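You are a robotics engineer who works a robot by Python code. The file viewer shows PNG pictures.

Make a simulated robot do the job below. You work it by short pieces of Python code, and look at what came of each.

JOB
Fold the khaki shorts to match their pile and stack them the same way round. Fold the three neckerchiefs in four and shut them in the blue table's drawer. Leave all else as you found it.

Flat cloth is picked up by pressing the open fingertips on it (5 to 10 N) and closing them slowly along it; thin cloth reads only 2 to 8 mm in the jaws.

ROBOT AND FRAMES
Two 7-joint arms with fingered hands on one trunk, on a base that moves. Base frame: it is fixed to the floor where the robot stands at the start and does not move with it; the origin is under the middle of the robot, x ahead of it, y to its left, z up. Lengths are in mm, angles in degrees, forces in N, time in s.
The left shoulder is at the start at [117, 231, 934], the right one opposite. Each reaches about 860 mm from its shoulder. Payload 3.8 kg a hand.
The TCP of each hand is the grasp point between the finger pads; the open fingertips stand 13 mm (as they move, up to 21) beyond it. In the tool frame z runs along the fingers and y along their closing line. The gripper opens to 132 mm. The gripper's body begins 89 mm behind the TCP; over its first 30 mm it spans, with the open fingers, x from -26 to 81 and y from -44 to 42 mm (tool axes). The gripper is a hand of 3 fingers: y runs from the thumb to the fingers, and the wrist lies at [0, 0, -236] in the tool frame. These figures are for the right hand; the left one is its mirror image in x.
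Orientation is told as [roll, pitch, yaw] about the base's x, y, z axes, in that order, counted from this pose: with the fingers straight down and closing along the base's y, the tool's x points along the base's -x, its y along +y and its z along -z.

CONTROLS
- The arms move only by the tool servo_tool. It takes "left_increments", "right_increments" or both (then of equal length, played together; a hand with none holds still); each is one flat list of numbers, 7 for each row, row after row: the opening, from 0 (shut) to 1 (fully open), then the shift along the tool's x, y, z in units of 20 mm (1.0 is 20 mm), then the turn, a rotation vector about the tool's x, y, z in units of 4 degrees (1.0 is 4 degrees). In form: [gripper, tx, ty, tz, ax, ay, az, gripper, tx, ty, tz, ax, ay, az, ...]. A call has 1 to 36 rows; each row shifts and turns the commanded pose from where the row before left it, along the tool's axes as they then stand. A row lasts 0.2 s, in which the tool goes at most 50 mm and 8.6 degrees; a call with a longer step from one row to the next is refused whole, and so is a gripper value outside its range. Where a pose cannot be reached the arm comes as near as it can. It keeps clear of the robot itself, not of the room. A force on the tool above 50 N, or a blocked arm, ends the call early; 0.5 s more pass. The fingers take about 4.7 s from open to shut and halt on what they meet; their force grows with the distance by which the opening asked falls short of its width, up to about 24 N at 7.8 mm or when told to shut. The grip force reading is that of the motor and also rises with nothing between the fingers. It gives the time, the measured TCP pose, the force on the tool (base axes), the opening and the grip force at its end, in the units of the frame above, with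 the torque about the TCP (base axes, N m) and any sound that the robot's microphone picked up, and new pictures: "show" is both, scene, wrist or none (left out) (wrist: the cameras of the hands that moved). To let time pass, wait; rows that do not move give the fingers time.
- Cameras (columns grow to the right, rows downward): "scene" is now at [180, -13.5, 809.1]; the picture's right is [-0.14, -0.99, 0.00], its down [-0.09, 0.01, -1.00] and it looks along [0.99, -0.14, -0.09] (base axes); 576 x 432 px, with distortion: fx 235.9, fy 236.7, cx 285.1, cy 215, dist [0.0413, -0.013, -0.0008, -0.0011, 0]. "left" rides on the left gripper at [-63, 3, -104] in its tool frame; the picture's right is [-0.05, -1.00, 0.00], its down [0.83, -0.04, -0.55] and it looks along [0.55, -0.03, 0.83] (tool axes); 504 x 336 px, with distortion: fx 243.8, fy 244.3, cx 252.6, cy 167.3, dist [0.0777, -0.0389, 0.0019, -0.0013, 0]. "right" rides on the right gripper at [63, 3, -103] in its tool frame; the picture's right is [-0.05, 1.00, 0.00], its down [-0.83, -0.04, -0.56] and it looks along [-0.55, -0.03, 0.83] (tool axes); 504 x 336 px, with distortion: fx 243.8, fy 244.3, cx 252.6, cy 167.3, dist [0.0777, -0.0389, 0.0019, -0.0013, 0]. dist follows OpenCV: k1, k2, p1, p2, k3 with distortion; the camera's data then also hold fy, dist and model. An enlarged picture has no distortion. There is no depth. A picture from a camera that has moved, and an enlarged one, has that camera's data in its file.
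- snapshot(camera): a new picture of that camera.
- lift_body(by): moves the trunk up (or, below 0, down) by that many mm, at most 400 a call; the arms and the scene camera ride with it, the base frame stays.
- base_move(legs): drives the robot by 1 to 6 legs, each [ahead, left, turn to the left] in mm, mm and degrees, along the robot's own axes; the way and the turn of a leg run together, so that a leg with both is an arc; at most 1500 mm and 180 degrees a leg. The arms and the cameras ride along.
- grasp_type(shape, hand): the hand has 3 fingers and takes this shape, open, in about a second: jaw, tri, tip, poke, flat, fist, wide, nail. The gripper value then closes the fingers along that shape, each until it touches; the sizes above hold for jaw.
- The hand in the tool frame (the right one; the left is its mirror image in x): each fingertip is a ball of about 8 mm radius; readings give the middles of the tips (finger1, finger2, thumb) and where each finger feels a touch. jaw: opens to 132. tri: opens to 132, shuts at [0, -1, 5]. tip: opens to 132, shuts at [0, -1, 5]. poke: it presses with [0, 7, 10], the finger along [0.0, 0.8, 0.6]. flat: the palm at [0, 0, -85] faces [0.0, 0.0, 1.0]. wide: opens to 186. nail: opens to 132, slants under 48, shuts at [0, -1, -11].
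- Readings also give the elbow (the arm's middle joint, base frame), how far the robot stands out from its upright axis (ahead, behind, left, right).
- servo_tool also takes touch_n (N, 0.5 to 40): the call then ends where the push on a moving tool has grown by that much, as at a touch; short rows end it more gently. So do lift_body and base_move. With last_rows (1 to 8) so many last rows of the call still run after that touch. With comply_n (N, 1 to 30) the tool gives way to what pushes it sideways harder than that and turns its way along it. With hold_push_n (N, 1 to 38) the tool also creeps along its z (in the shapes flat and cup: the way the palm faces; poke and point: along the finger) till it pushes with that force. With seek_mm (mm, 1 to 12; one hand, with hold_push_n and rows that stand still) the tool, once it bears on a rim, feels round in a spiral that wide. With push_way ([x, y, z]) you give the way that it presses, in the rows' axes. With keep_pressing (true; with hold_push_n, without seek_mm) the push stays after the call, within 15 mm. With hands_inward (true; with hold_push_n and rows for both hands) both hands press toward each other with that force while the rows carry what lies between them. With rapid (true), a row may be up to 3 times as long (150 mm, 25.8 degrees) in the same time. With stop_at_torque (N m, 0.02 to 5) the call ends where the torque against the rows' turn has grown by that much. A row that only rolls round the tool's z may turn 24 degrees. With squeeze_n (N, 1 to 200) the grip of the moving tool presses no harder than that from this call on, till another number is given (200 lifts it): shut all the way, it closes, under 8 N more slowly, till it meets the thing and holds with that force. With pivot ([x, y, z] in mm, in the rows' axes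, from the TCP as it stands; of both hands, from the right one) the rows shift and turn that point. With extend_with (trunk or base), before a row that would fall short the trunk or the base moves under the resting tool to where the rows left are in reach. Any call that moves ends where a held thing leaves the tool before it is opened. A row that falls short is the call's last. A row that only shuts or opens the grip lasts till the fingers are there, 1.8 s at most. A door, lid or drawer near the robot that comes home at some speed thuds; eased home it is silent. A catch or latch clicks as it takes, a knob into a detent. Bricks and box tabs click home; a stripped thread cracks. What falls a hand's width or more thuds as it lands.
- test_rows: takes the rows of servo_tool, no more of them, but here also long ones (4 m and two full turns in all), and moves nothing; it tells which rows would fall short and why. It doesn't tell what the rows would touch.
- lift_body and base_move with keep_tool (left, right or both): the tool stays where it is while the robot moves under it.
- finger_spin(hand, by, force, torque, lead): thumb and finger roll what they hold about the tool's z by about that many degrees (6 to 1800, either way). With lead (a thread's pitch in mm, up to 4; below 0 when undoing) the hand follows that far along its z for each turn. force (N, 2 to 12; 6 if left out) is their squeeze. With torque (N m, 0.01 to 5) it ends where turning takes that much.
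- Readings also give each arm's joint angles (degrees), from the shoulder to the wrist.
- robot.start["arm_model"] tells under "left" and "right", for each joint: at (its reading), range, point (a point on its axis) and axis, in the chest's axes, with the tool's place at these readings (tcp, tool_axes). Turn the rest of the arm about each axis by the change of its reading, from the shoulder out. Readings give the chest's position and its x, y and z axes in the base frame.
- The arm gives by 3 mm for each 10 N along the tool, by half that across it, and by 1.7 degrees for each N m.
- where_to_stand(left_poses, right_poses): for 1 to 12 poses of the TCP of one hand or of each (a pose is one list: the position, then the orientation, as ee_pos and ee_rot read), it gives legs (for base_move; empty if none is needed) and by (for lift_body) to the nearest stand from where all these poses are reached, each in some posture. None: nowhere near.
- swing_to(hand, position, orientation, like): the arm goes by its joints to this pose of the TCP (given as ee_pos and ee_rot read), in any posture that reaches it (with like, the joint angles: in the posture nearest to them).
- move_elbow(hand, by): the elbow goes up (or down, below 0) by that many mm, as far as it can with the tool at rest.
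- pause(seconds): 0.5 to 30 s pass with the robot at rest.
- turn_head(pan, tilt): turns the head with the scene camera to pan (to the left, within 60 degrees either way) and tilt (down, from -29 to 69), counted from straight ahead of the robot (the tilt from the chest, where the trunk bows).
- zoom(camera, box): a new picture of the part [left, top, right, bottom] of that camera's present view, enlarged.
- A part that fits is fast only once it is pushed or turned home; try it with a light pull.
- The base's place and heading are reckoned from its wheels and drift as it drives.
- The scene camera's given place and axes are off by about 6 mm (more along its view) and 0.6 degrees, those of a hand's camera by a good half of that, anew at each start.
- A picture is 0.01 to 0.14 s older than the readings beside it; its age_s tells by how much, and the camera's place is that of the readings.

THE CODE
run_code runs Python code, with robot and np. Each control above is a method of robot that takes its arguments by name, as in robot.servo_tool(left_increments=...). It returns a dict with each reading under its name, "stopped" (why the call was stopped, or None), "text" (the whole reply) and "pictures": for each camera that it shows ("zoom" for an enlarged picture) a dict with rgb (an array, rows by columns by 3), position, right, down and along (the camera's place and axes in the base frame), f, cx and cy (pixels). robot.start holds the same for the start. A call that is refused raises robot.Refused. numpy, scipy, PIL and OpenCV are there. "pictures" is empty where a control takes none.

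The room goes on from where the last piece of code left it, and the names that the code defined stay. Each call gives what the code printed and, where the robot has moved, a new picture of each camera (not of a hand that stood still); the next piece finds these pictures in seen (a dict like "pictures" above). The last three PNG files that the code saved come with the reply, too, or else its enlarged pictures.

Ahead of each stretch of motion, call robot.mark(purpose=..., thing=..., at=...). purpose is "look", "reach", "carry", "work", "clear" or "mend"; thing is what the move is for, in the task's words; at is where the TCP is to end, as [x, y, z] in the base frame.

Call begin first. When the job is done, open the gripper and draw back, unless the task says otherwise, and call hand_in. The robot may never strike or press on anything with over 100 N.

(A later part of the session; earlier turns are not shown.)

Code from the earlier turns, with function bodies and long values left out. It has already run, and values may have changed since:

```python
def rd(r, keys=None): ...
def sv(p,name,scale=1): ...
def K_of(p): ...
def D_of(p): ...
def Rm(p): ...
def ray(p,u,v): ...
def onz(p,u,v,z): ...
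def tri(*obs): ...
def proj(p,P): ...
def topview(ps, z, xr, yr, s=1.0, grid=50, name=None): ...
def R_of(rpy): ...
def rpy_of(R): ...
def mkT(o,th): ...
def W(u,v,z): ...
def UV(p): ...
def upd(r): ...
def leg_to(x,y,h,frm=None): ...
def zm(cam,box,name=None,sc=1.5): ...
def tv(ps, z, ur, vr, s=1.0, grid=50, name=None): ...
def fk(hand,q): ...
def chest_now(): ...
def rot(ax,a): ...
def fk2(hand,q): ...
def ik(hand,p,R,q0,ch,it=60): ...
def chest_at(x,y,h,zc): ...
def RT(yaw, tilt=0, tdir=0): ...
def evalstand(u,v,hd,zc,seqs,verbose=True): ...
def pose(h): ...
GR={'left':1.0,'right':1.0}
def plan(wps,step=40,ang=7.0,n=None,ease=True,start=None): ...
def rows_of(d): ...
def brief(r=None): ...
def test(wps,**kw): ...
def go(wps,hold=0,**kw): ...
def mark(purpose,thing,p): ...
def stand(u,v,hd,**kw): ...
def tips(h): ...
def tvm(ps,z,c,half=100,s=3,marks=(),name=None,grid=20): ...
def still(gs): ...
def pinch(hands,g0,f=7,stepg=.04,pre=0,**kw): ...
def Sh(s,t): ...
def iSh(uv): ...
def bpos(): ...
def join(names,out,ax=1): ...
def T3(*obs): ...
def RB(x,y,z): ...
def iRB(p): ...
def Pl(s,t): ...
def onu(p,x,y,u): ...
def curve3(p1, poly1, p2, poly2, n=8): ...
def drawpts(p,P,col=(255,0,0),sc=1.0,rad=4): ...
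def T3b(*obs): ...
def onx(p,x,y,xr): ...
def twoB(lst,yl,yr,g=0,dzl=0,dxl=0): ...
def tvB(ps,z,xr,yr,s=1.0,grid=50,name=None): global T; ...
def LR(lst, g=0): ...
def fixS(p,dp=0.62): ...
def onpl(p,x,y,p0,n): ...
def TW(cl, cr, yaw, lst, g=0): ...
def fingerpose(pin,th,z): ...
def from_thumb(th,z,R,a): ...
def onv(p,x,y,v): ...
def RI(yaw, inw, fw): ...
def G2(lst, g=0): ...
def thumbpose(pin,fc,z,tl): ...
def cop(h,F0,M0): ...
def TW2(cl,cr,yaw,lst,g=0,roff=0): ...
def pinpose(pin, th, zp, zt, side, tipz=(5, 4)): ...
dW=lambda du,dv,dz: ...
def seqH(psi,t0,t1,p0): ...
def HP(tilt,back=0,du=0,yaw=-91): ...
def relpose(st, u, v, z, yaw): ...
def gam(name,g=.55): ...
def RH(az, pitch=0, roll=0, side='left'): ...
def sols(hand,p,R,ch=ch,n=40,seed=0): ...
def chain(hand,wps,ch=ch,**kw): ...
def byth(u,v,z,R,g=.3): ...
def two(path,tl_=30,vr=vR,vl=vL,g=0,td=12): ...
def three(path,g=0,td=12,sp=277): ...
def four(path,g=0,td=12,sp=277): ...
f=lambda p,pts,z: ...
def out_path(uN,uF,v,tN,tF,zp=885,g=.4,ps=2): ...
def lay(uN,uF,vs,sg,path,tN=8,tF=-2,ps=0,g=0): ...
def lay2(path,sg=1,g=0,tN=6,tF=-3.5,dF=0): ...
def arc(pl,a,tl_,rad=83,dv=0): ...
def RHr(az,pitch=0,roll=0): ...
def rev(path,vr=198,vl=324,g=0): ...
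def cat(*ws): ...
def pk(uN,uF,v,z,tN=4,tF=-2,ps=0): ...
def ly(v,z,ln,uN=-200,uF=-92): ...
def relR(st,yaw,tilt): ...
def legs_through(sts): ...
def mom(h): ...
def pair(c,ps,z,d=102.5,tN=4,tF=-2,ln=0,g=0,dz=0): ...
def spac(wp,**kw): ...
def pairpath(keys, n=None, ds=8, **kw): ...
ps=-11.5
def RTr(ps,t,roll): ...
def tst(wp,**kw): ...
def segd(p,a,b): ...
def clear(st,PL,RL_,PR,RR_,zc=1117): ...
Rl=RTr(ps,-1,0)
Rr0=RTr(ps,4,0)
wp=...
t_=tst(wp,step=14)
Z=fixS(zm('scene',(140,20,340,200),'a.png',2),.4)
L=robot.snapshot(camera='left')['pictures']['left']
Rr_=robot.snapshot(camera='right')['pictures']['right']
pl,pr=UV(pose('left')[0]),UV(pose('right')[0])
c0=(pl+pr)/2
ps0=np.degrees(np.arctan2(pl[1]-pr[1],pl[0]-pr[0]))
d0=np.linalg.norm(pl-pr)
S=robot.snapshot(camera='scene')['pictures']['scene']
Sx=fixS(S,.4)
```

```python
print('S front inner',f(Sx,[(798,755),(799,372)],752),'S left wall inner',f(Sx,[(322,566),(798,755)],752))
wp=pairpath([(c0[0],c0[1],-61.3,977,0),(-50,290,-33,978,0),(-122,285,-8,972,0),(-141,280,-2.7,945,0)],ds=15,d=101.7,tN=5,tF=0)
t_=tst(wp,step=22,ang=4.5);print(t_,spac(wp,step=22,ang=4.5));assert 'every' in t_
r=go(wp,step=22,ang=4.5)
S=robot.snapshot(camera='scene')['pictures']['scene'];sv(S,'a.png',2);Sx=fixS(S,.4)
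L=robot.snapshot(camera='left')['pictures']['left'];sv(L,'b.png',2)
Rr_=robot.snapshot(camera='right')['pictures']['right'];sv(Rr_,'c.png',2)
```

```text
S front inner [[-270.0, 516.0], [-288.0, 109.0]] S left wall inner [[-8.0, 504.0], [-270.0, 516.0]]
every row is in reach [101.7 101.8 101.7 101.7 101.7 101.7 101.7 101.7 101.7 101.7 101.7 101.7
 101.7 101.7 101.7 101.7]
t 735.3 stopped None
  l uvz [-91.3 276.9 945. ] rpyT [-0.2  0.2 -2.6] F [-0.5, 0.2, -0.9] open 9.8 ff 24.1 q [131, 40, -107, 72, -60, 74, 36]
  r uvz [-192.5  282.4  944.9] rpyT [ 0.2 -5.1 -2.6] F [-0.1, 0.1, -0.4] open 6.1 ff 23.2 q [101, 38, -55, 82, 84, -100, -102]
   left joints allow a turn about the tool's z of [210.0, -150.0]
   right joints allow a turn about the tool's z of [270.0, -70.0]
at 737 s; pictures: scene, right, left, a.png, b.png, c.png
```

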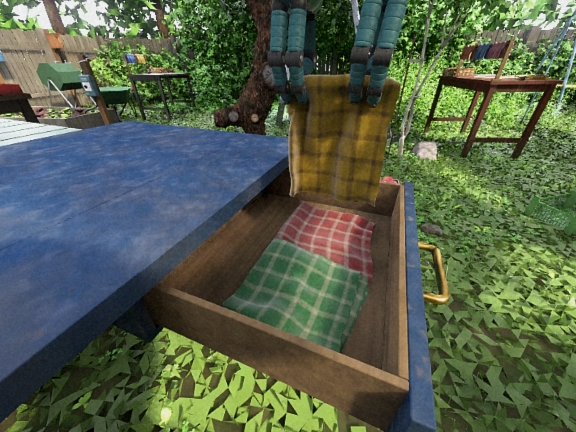

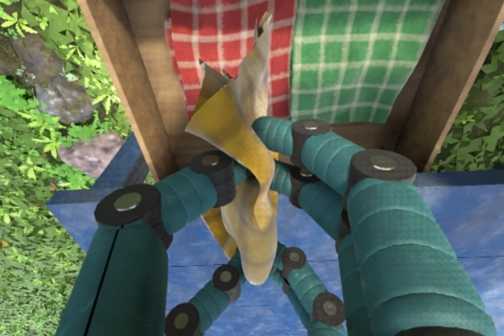

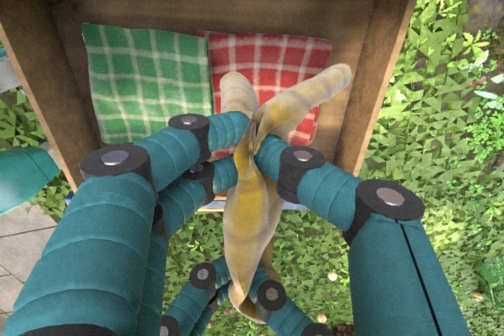

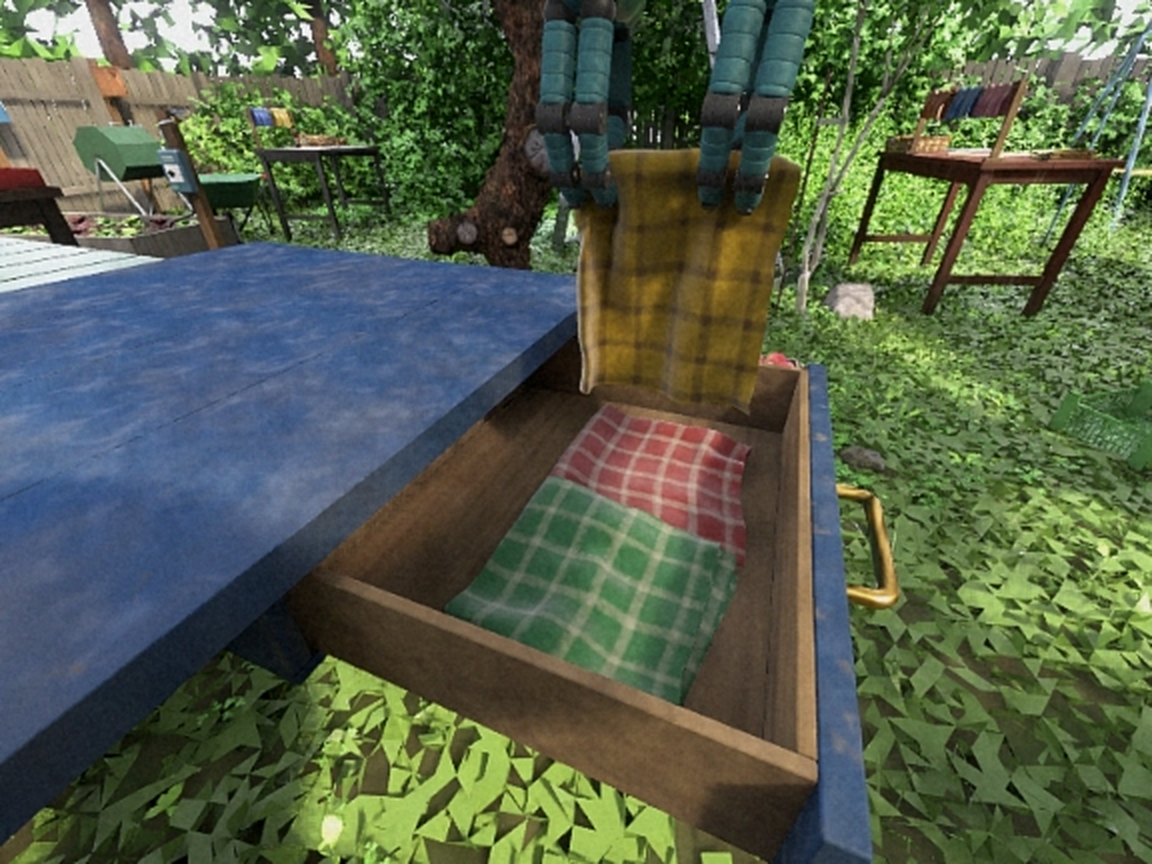

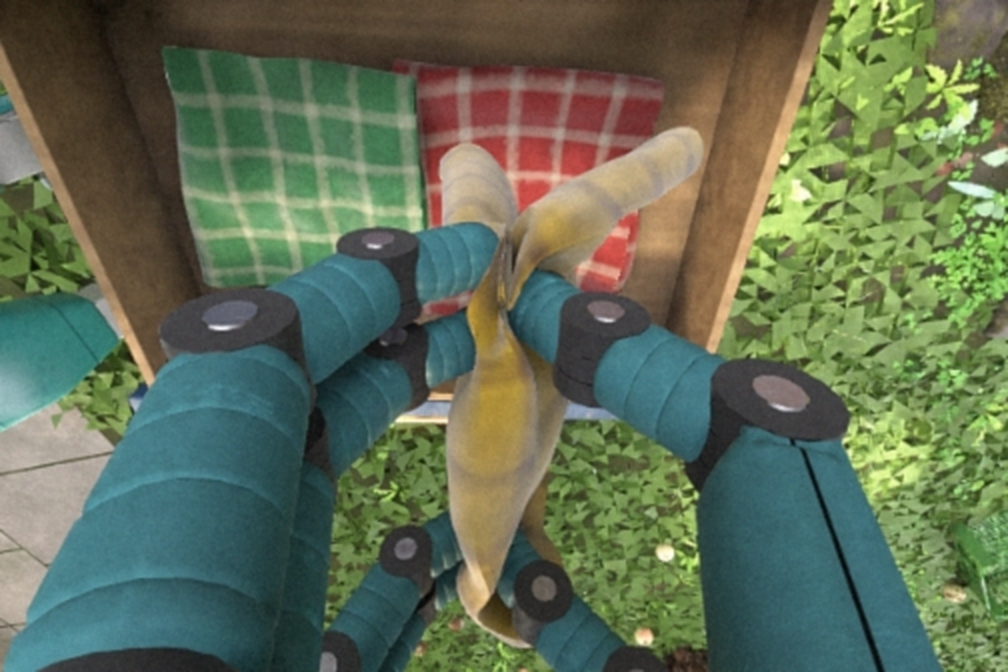

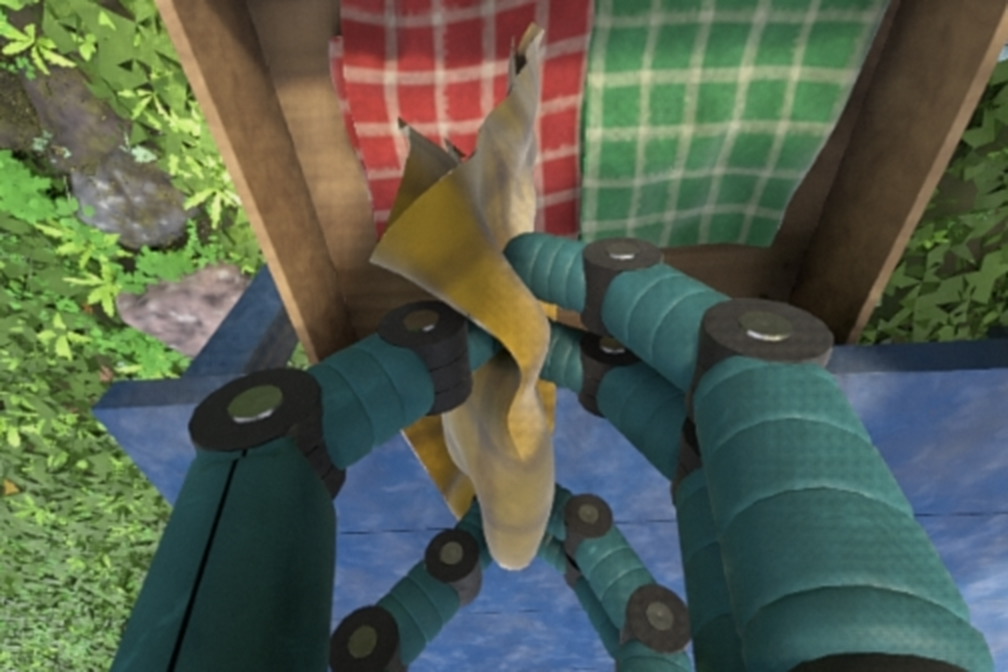

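```python
print('green',f(L,[(163,47),(414,72),(203,285)],703),f(Rr_,[(592,5),(580,240),(770,246)],703))
print('wall',f(L,[(5,40),(155,370)],760),f(Rr_,[(1000,25),(852,335)],760))
mark('carry','yellow neckerchief',W(-190,450,740))
keys=[(-141.5,280,-2.7,945,0),(-143,268,-2.7,897,0),(-143,286,-2.7,860,0),(-142,326,-2.7,822,3),(-140,384,-2.7,779,10)]
kw=dict(d=101.7,tN=6,tF=1)
wp=pairpath(keys,ds=12,**kw)
fin=pairpath([keys[-1],(-139,420,-2.7,754,15),(-138,448,-2.7,739,18)],ds=10,**kw)
t_=tst(cat(wp,fin),step=14,ang=4);print(t_);assert 'every' in t_
r=go(wp,step=14,ang=4)
zm('scene',(220,150,440,330),'a.png',2);gam('a.png',.75)
L=robot.snapshot(camera='left')['pictures']['left'];sv(L,'b.png',2)
Rr_=robot.snapshot(camera='right')['pictures']['right'];sv(Rr_,'c.png',2)
```

```text
green [[-54.0, 480.0], [-64.0, 332.0], [-213.0, 511.0]] [[-228.0, 339.0], [-80.0, 332.0], [-59.0, 477.0]]
wall [[-46.0, 523.0], [-252.0, 529.0]] [[-206.0, 528.0], [-12.0, 521.0]]
every row is in reach
t 740.8 stopped None
  l uvz [-88.3 382.4 779.6] rpyT [-9.9 -0.9 -2.6] F [-0.6, 0.2, -0.7] open 9.8 ff 23.7 q [127, 43, -124, 109, -96, 42, 78]
  r uvz [-190.6  386.   778.7] rpyT [-9.8 -5.9 -1.7] F [0.0, -0.2, -0.5] open 6.1 ff 23.9 q [83, 37, -68, 109, 59, -89, -79]
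   left joints allow a turn about the tool's z of [250.0, -90.0]
   right joints allow a turn about the tool's z of [270.0, -100.0]
at 741 s; pictures: scene, right, left, a.png, b.png, c.png
```

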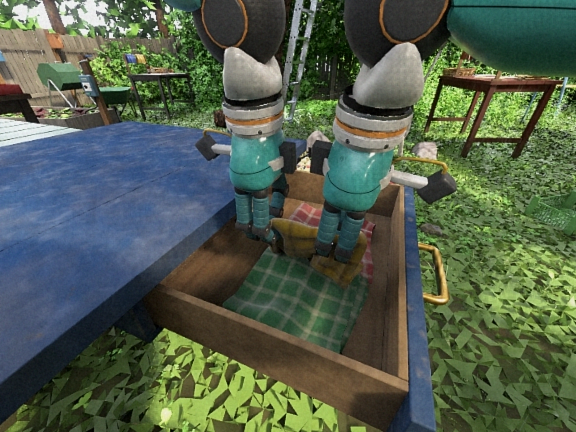

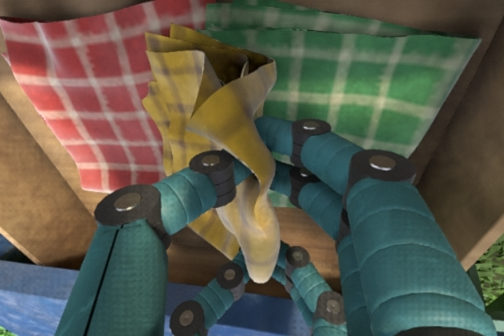

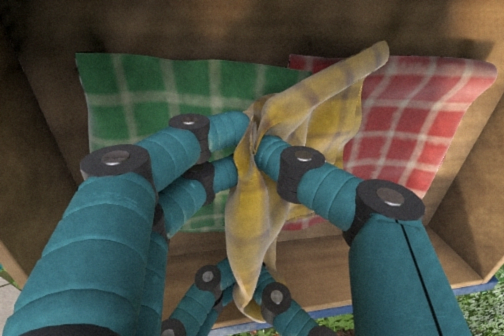

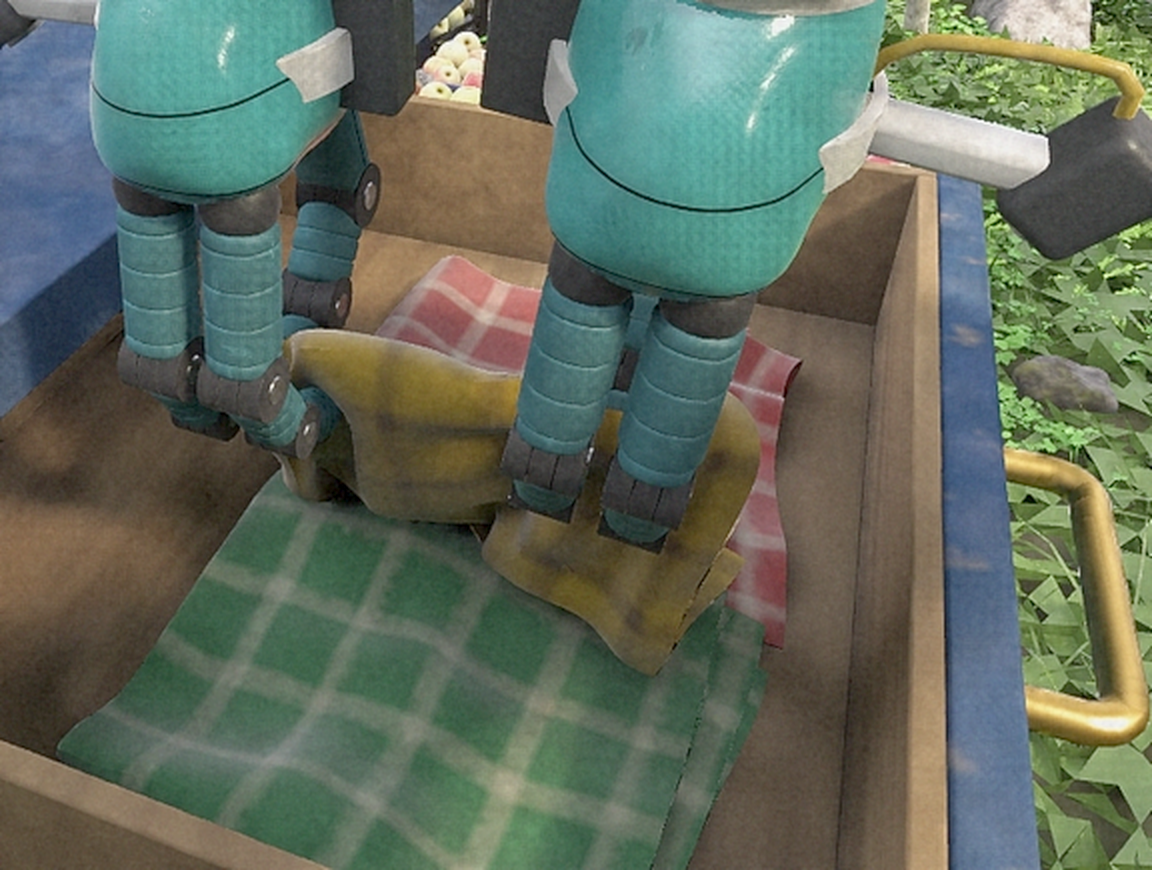

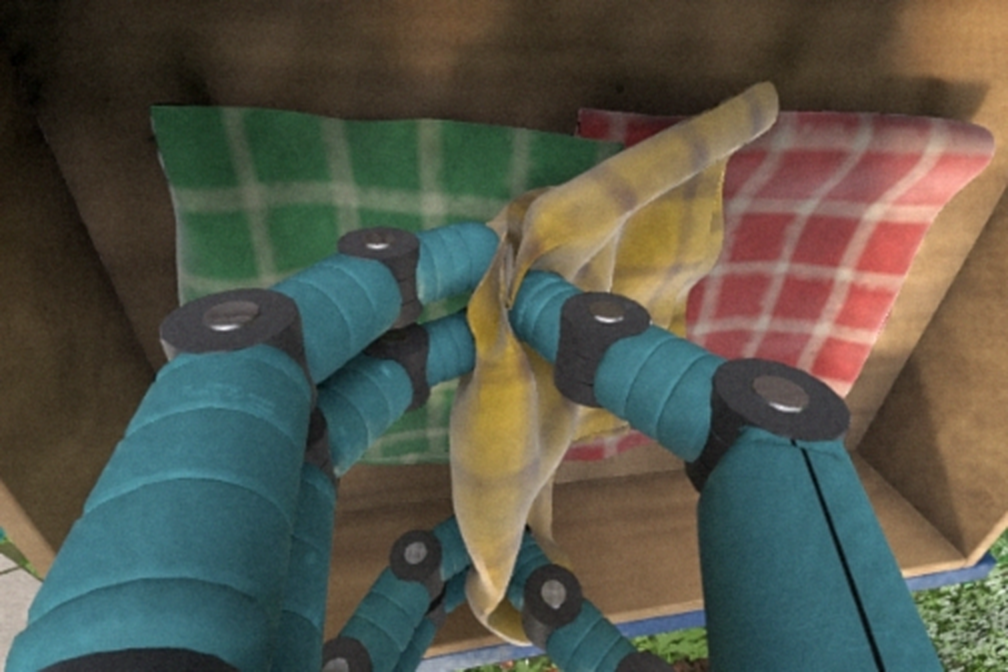

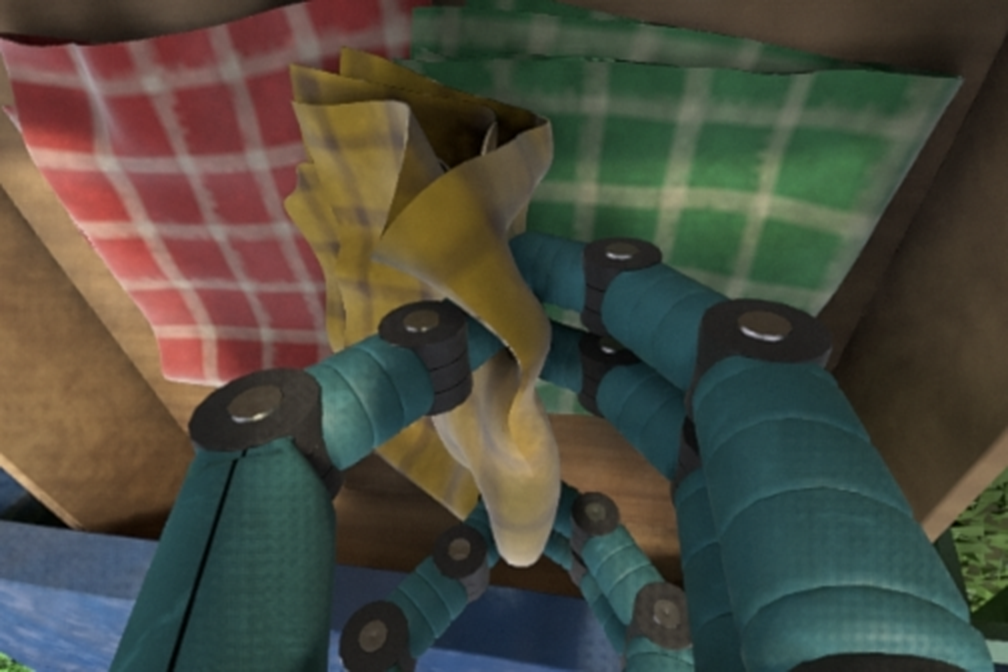

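```python
r=go(fin,step=9,ang=3,touch_n=5)
zm('scene',(160,150,440,370),'a.png',2);gam('a.png',.75)
L=robot.snapshot(camera='left')['pictures']['left'];sv(L,'b.png',2);gam('b.png',.8)
Rr_=robot.snapshot(camera='right')['pictures']['right'];sv(Rr_,'c.png',2);gam('c.png',.8)
```

```text
t 744.5 stopped None
  l uvz [-86.5 445.9 738.7] rpyT [-17.8  -1.3  -2.4] F [-0.8, -0.4, -0.9] open 9.8 ff 24.3 q [119, 44, -125, 125, -132, 50, 111]
  r uvz [-188.9  449.5  738.1] rpyT [-18.5  -5.6  -0.9] F [0.5, -0.3, -0.3] open 6.1 ff 24.0 q [79, 31, -77, 118, 41, -94, -65]
   left joints allow a turn about the tool's z of [310.0, -140.0]
   right joints allow a turn about the tool's z of [230.0, -190.0]
at 745 s; pictures: scene, right, left, a.png, b.png, c.png
```

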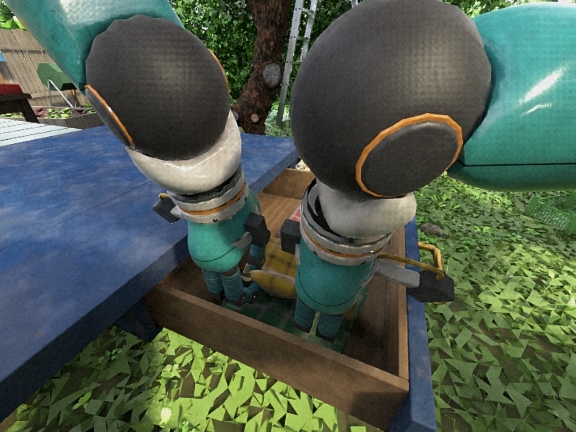

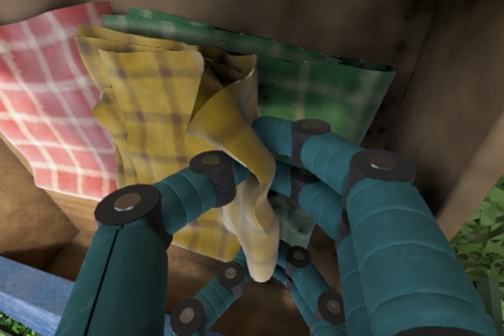

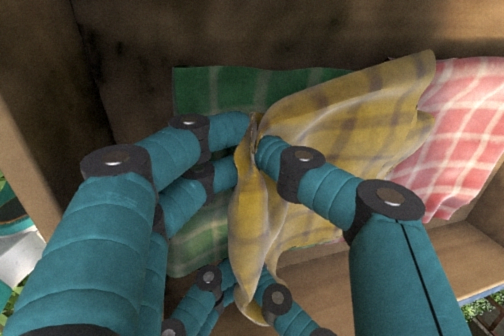

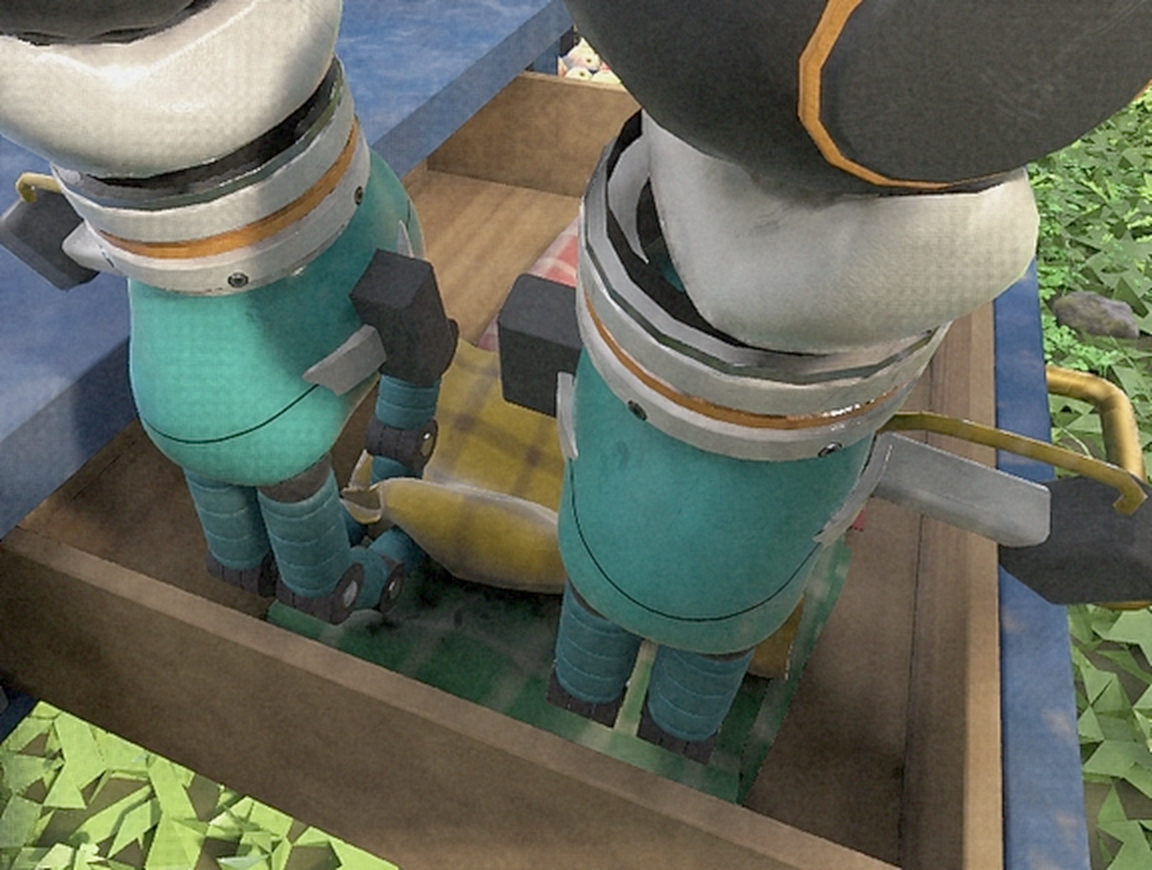

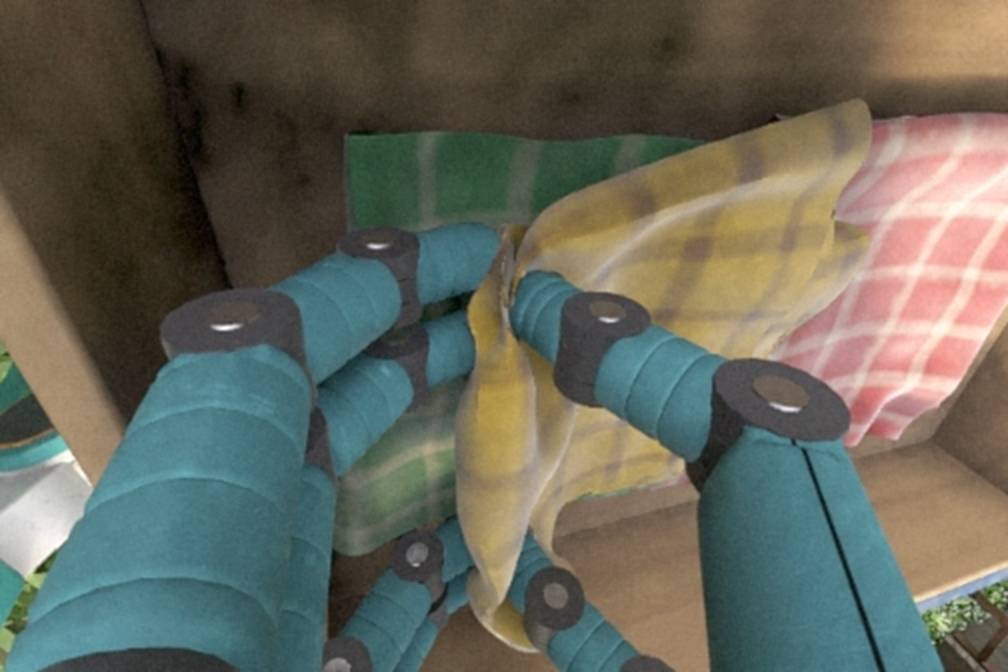

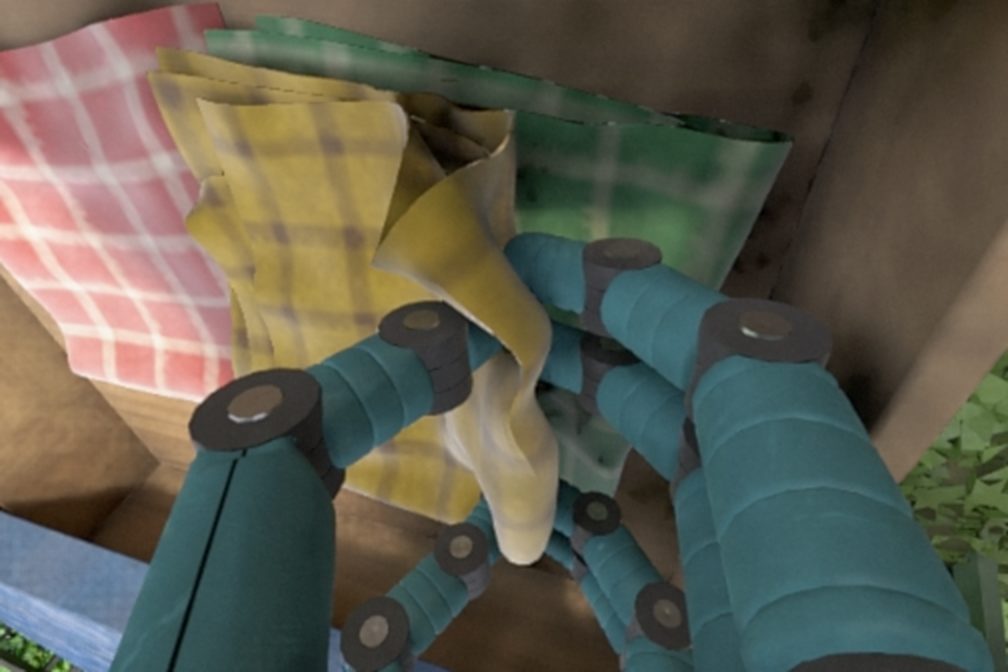

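```python
print(f(Rr_,[(157,48),(148,73),(197,100),(200,180)],715),f(L,[(866,100),(868,240)],720))
mark('clear','yellow neckerchief',W(-190,475,810))
r=upd(robot.servo_tool(left_increments=still([.14,.2,.28,.28]),right_increments=still([.12,.2,.28,.28])));GR['left']=GR['right']=.28;brief(r)
zm('scene',(160,150,440,370),'a.png',2);gam('a.png',.75)
L=robot.snapshot(camera='left')['pictures']['left'];sv(L,'b.png',2);gam('b.png',.8)
Rr_=robot.snapshot(camera='right')['pictures']['right'];sv(Rr_,'c.png',2);gam('c.png',.8)
```

```text
[[-246.0, 352.0], [-240.0, 345.0], [-233.0, 358.0], [-210.0, 344.0]] [[-46.0, 331.0], [-91.0, 306.0]]
t 747.2 stopped None
  l uvz [-86.5 443.8 738.4] rpyT [-17.8  -1.3  -2.4] F [-1.3, -3.1, -1.6] open 35.2 ff 0.1 q [119, 44, -125, 125, -132, 50, 111]
  r uvz [-189.4  445.6  737.3] rpyT [-18.5  -5.6  -1.2] F [-1.4, -7.7, -2.5] open 37.6 ff 0.0 q [79, 31, -77, 118, 41, -94, -65]
   left_mean force [-0.85, -0.94, -1.03]
   left_touch [None, [11.9, 59.0, -46.2], None]
   right_mean force [-0.23, -3.31, -1.16]
   right_touch [None, [-12.0, 59.2, -47.5], None]
   left joints allow a turn about the tool's z of [310.0, -140.0]
   right joints allow a turn about the tool's z of [230.0, -190.0]
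at 747 s; pictures: scene, right, left, a.png, b.png, c.png
```

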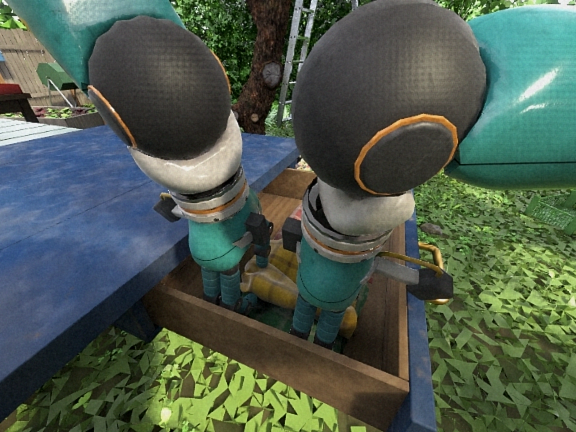

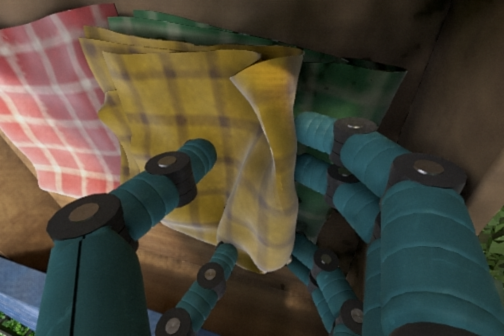

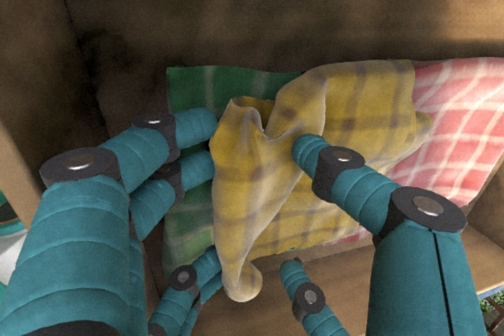

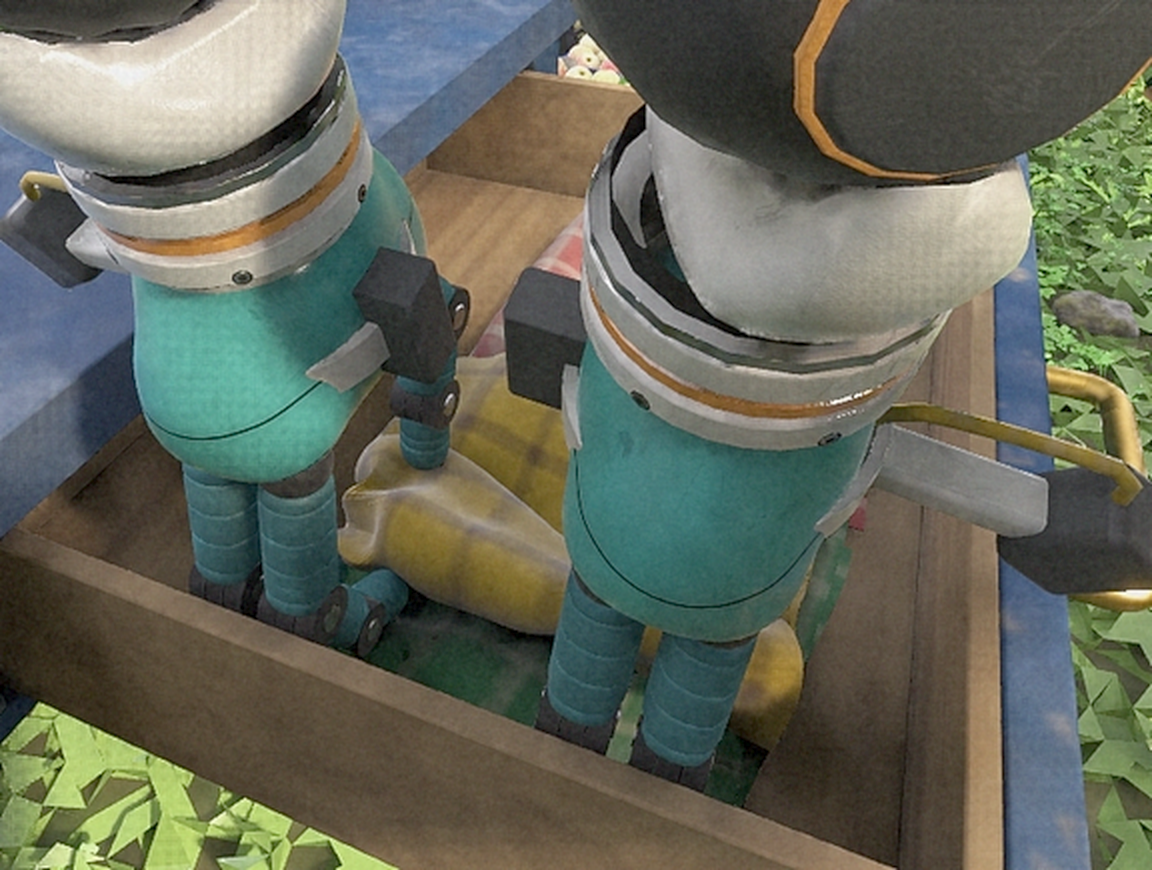

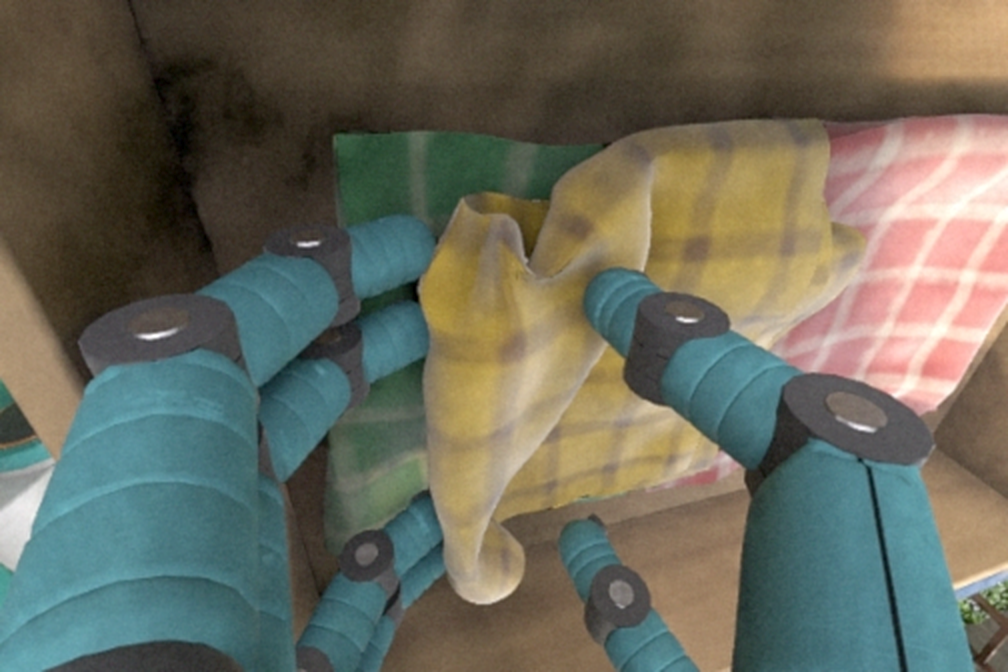

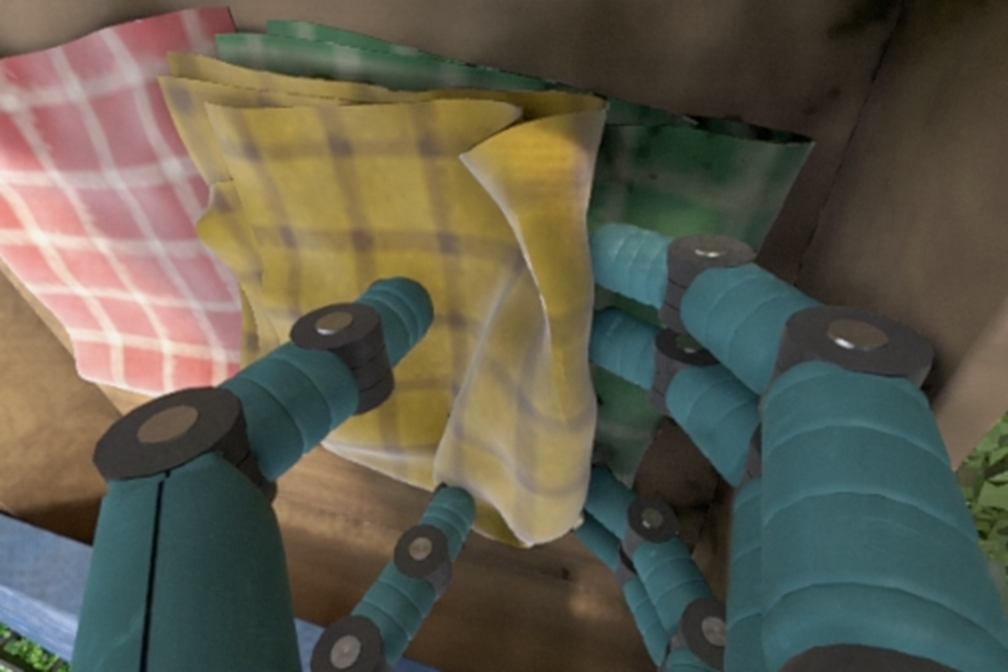

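```python
mark('work','yellow neckerchief',W(-187,488,746))
kw=dict(d=102.5,tN=7,tF=3)
k1=[(-138,444.7,-2.7,738,18),(-138,445,-2.7,742,3),(-137.5,456,-2.7,744,-9),(-137,469,-2.7,746,-20)]
wp=pairpath(k1,ds=8,g=.26,**kw)
w2=pairpath([k1[-1],(-136,484,-2.7,746,-32)],ds=8,g=.2,**kw)
t_=tst(cat(wp,w2),step=10,ang=4);print(t_);assert 'every' in t_
r=go(wp,step=10,ang=4)
zm('scene',(190,170,440,360),'a.png',2);gam('a.png',.75)
L=robot.snapshot(camera='left')['pictures']['left'];sv(L,'b.png',2);gam('b.png',.8)
Rr_=robot.snapshot(camera='right')['pictures']['right'];sv(Rr_,'c.png',2);gam('c.png',.8)
```

```text
every row is in reach
t 749.9 stopped None
  l uvz [-85.5 468.2 746.6] rpyT [19.7 -2.8 -3.8] F [-0.6, 0.1, -0.4] open 33.8 ff 0.0 q [116, 39, -117, 97, -66, 62, 53]
  r uvz [-187.7  475.3  746.9] rpyT [20.2 -6.7 -4.9] F [-0.9, 0.1, -0.2] open 33.8 ff 0.1 q [75, 35, -62, 101, 82, -86, -88]
   right_touch [[11.9, 45.7, -5.5], None, None]
   left joints allow a turn about the tool's z of [230.0, -140.0]
   right joints allow a turn about the tool's z of [270.0, -80.0]
at 750 s; pictures: scene, right, left, a.png, b.png, c.png
```

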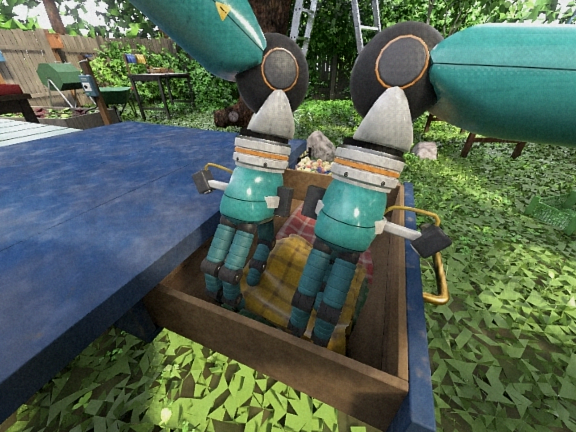

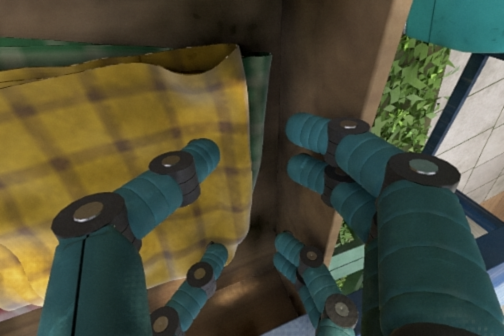

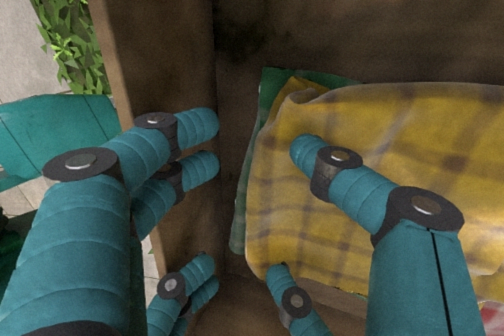

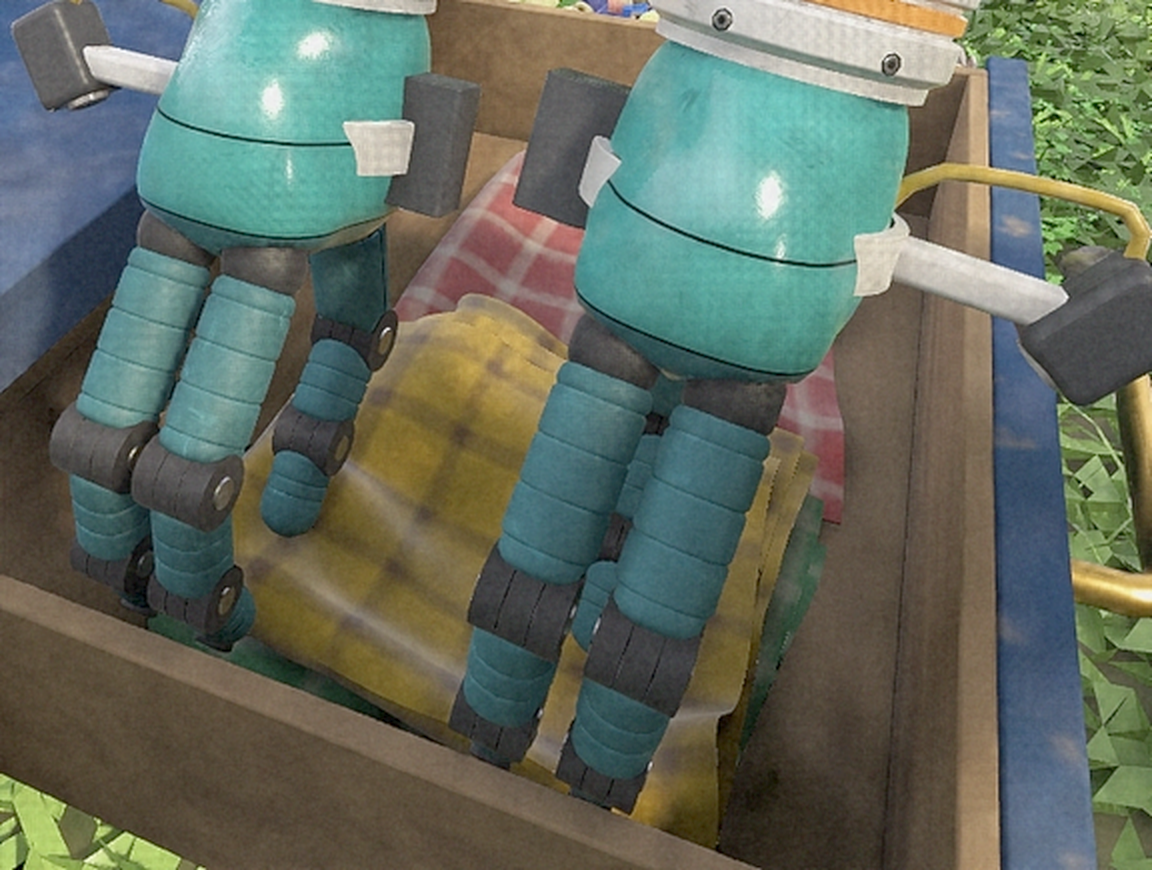

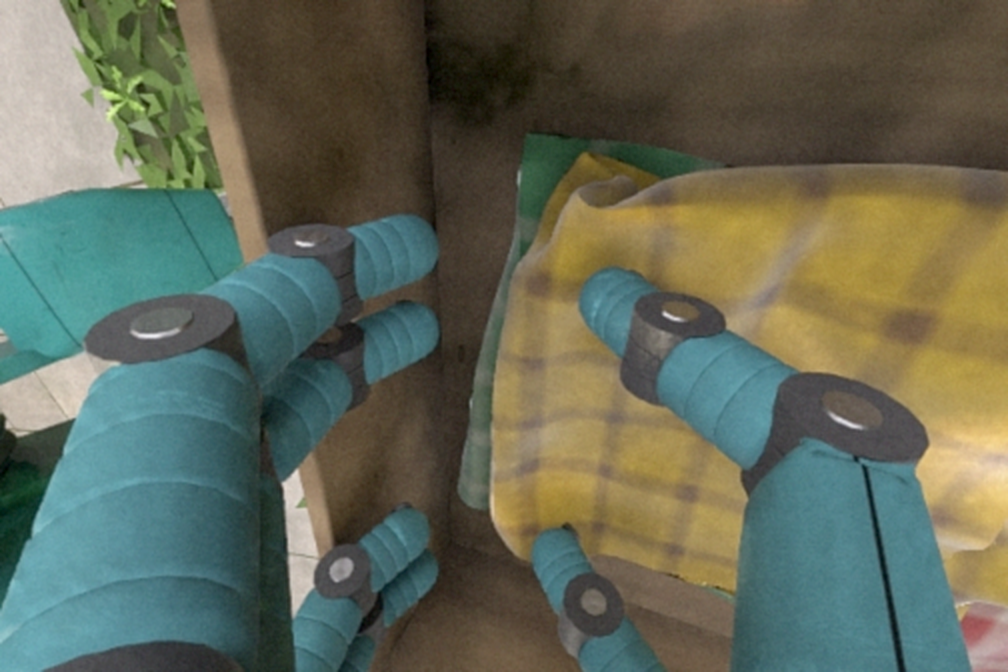

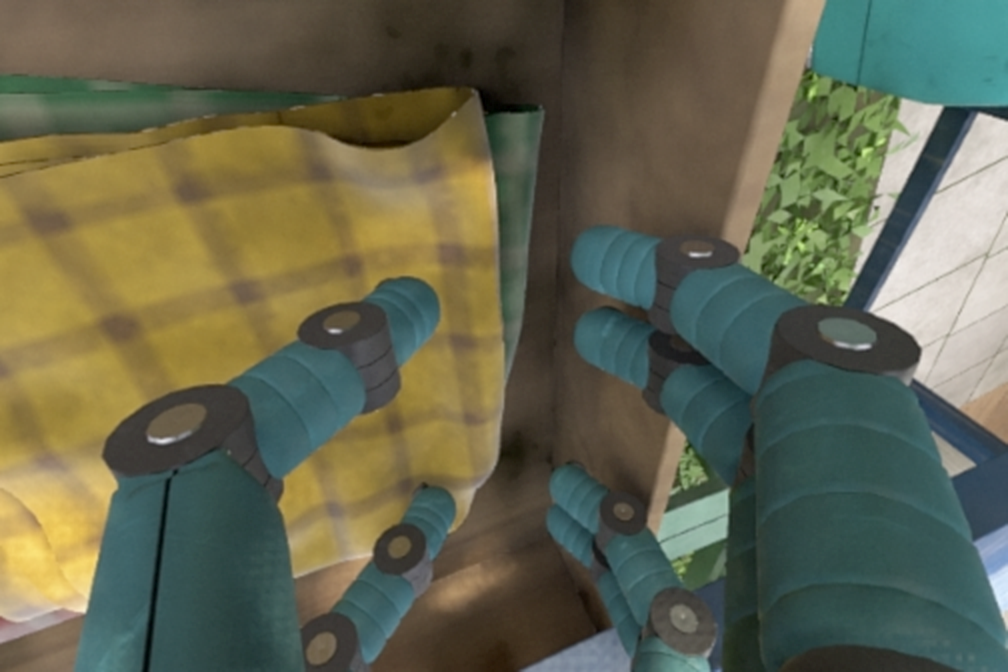

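```python
mark('clear','yellow neckerchief',W(-190,440,895))
wp=pairpath([(-137,470,-3.2,746.5,-20),(-137,464,-3,765,-18),(-138,452,-2.7,830,-8),(-140,440,-2.7,895,0)],ds=12,g=.26,d=104,tN=7,tF=2)
t_=tst(wp,step=25,ang=5);print(t_);assert 'every' in t_
r=go(wp,step=25,ang=5)
zm('scene',(190,170,440,360),'a.png',2);gam('a.png',.75)
L=robot.snapshot(camera='left')['pictures']['left'];sv(L,'b.png',2);gam('b.png',.8)
Rr_=robot.snapshot(camera='right')['pictures']['right'];sv(Rr_,'c.png',2);gam('c.png',.8)
```

```text
every row is in reach
t 752.2 stopped None
  l uvz [-87.7 437.4 894.7] rpyT [ 0.2 -2.  -2.7] F [-0.7, -0.1, -0.5] open 33.8 ff 0.0 q [137, 53, -115, 116, -72, 60, 64]
  r uvz [-191.6  442.6  895.5] rpyT [-0.  -7.  -2.6] F [-0.1, 0.2, -0.6] open 33.8 ff 0.1 q [92, 39, -56, 117, 81, -98, -72]
   left joints allow a turn about the tool's z of [240.0, -130.0]
   right joints allow a turn about the tool's z of [240.0, -100.0]
at 752 s; pictures: scene, right, left, a.png, b.png, c.png
```

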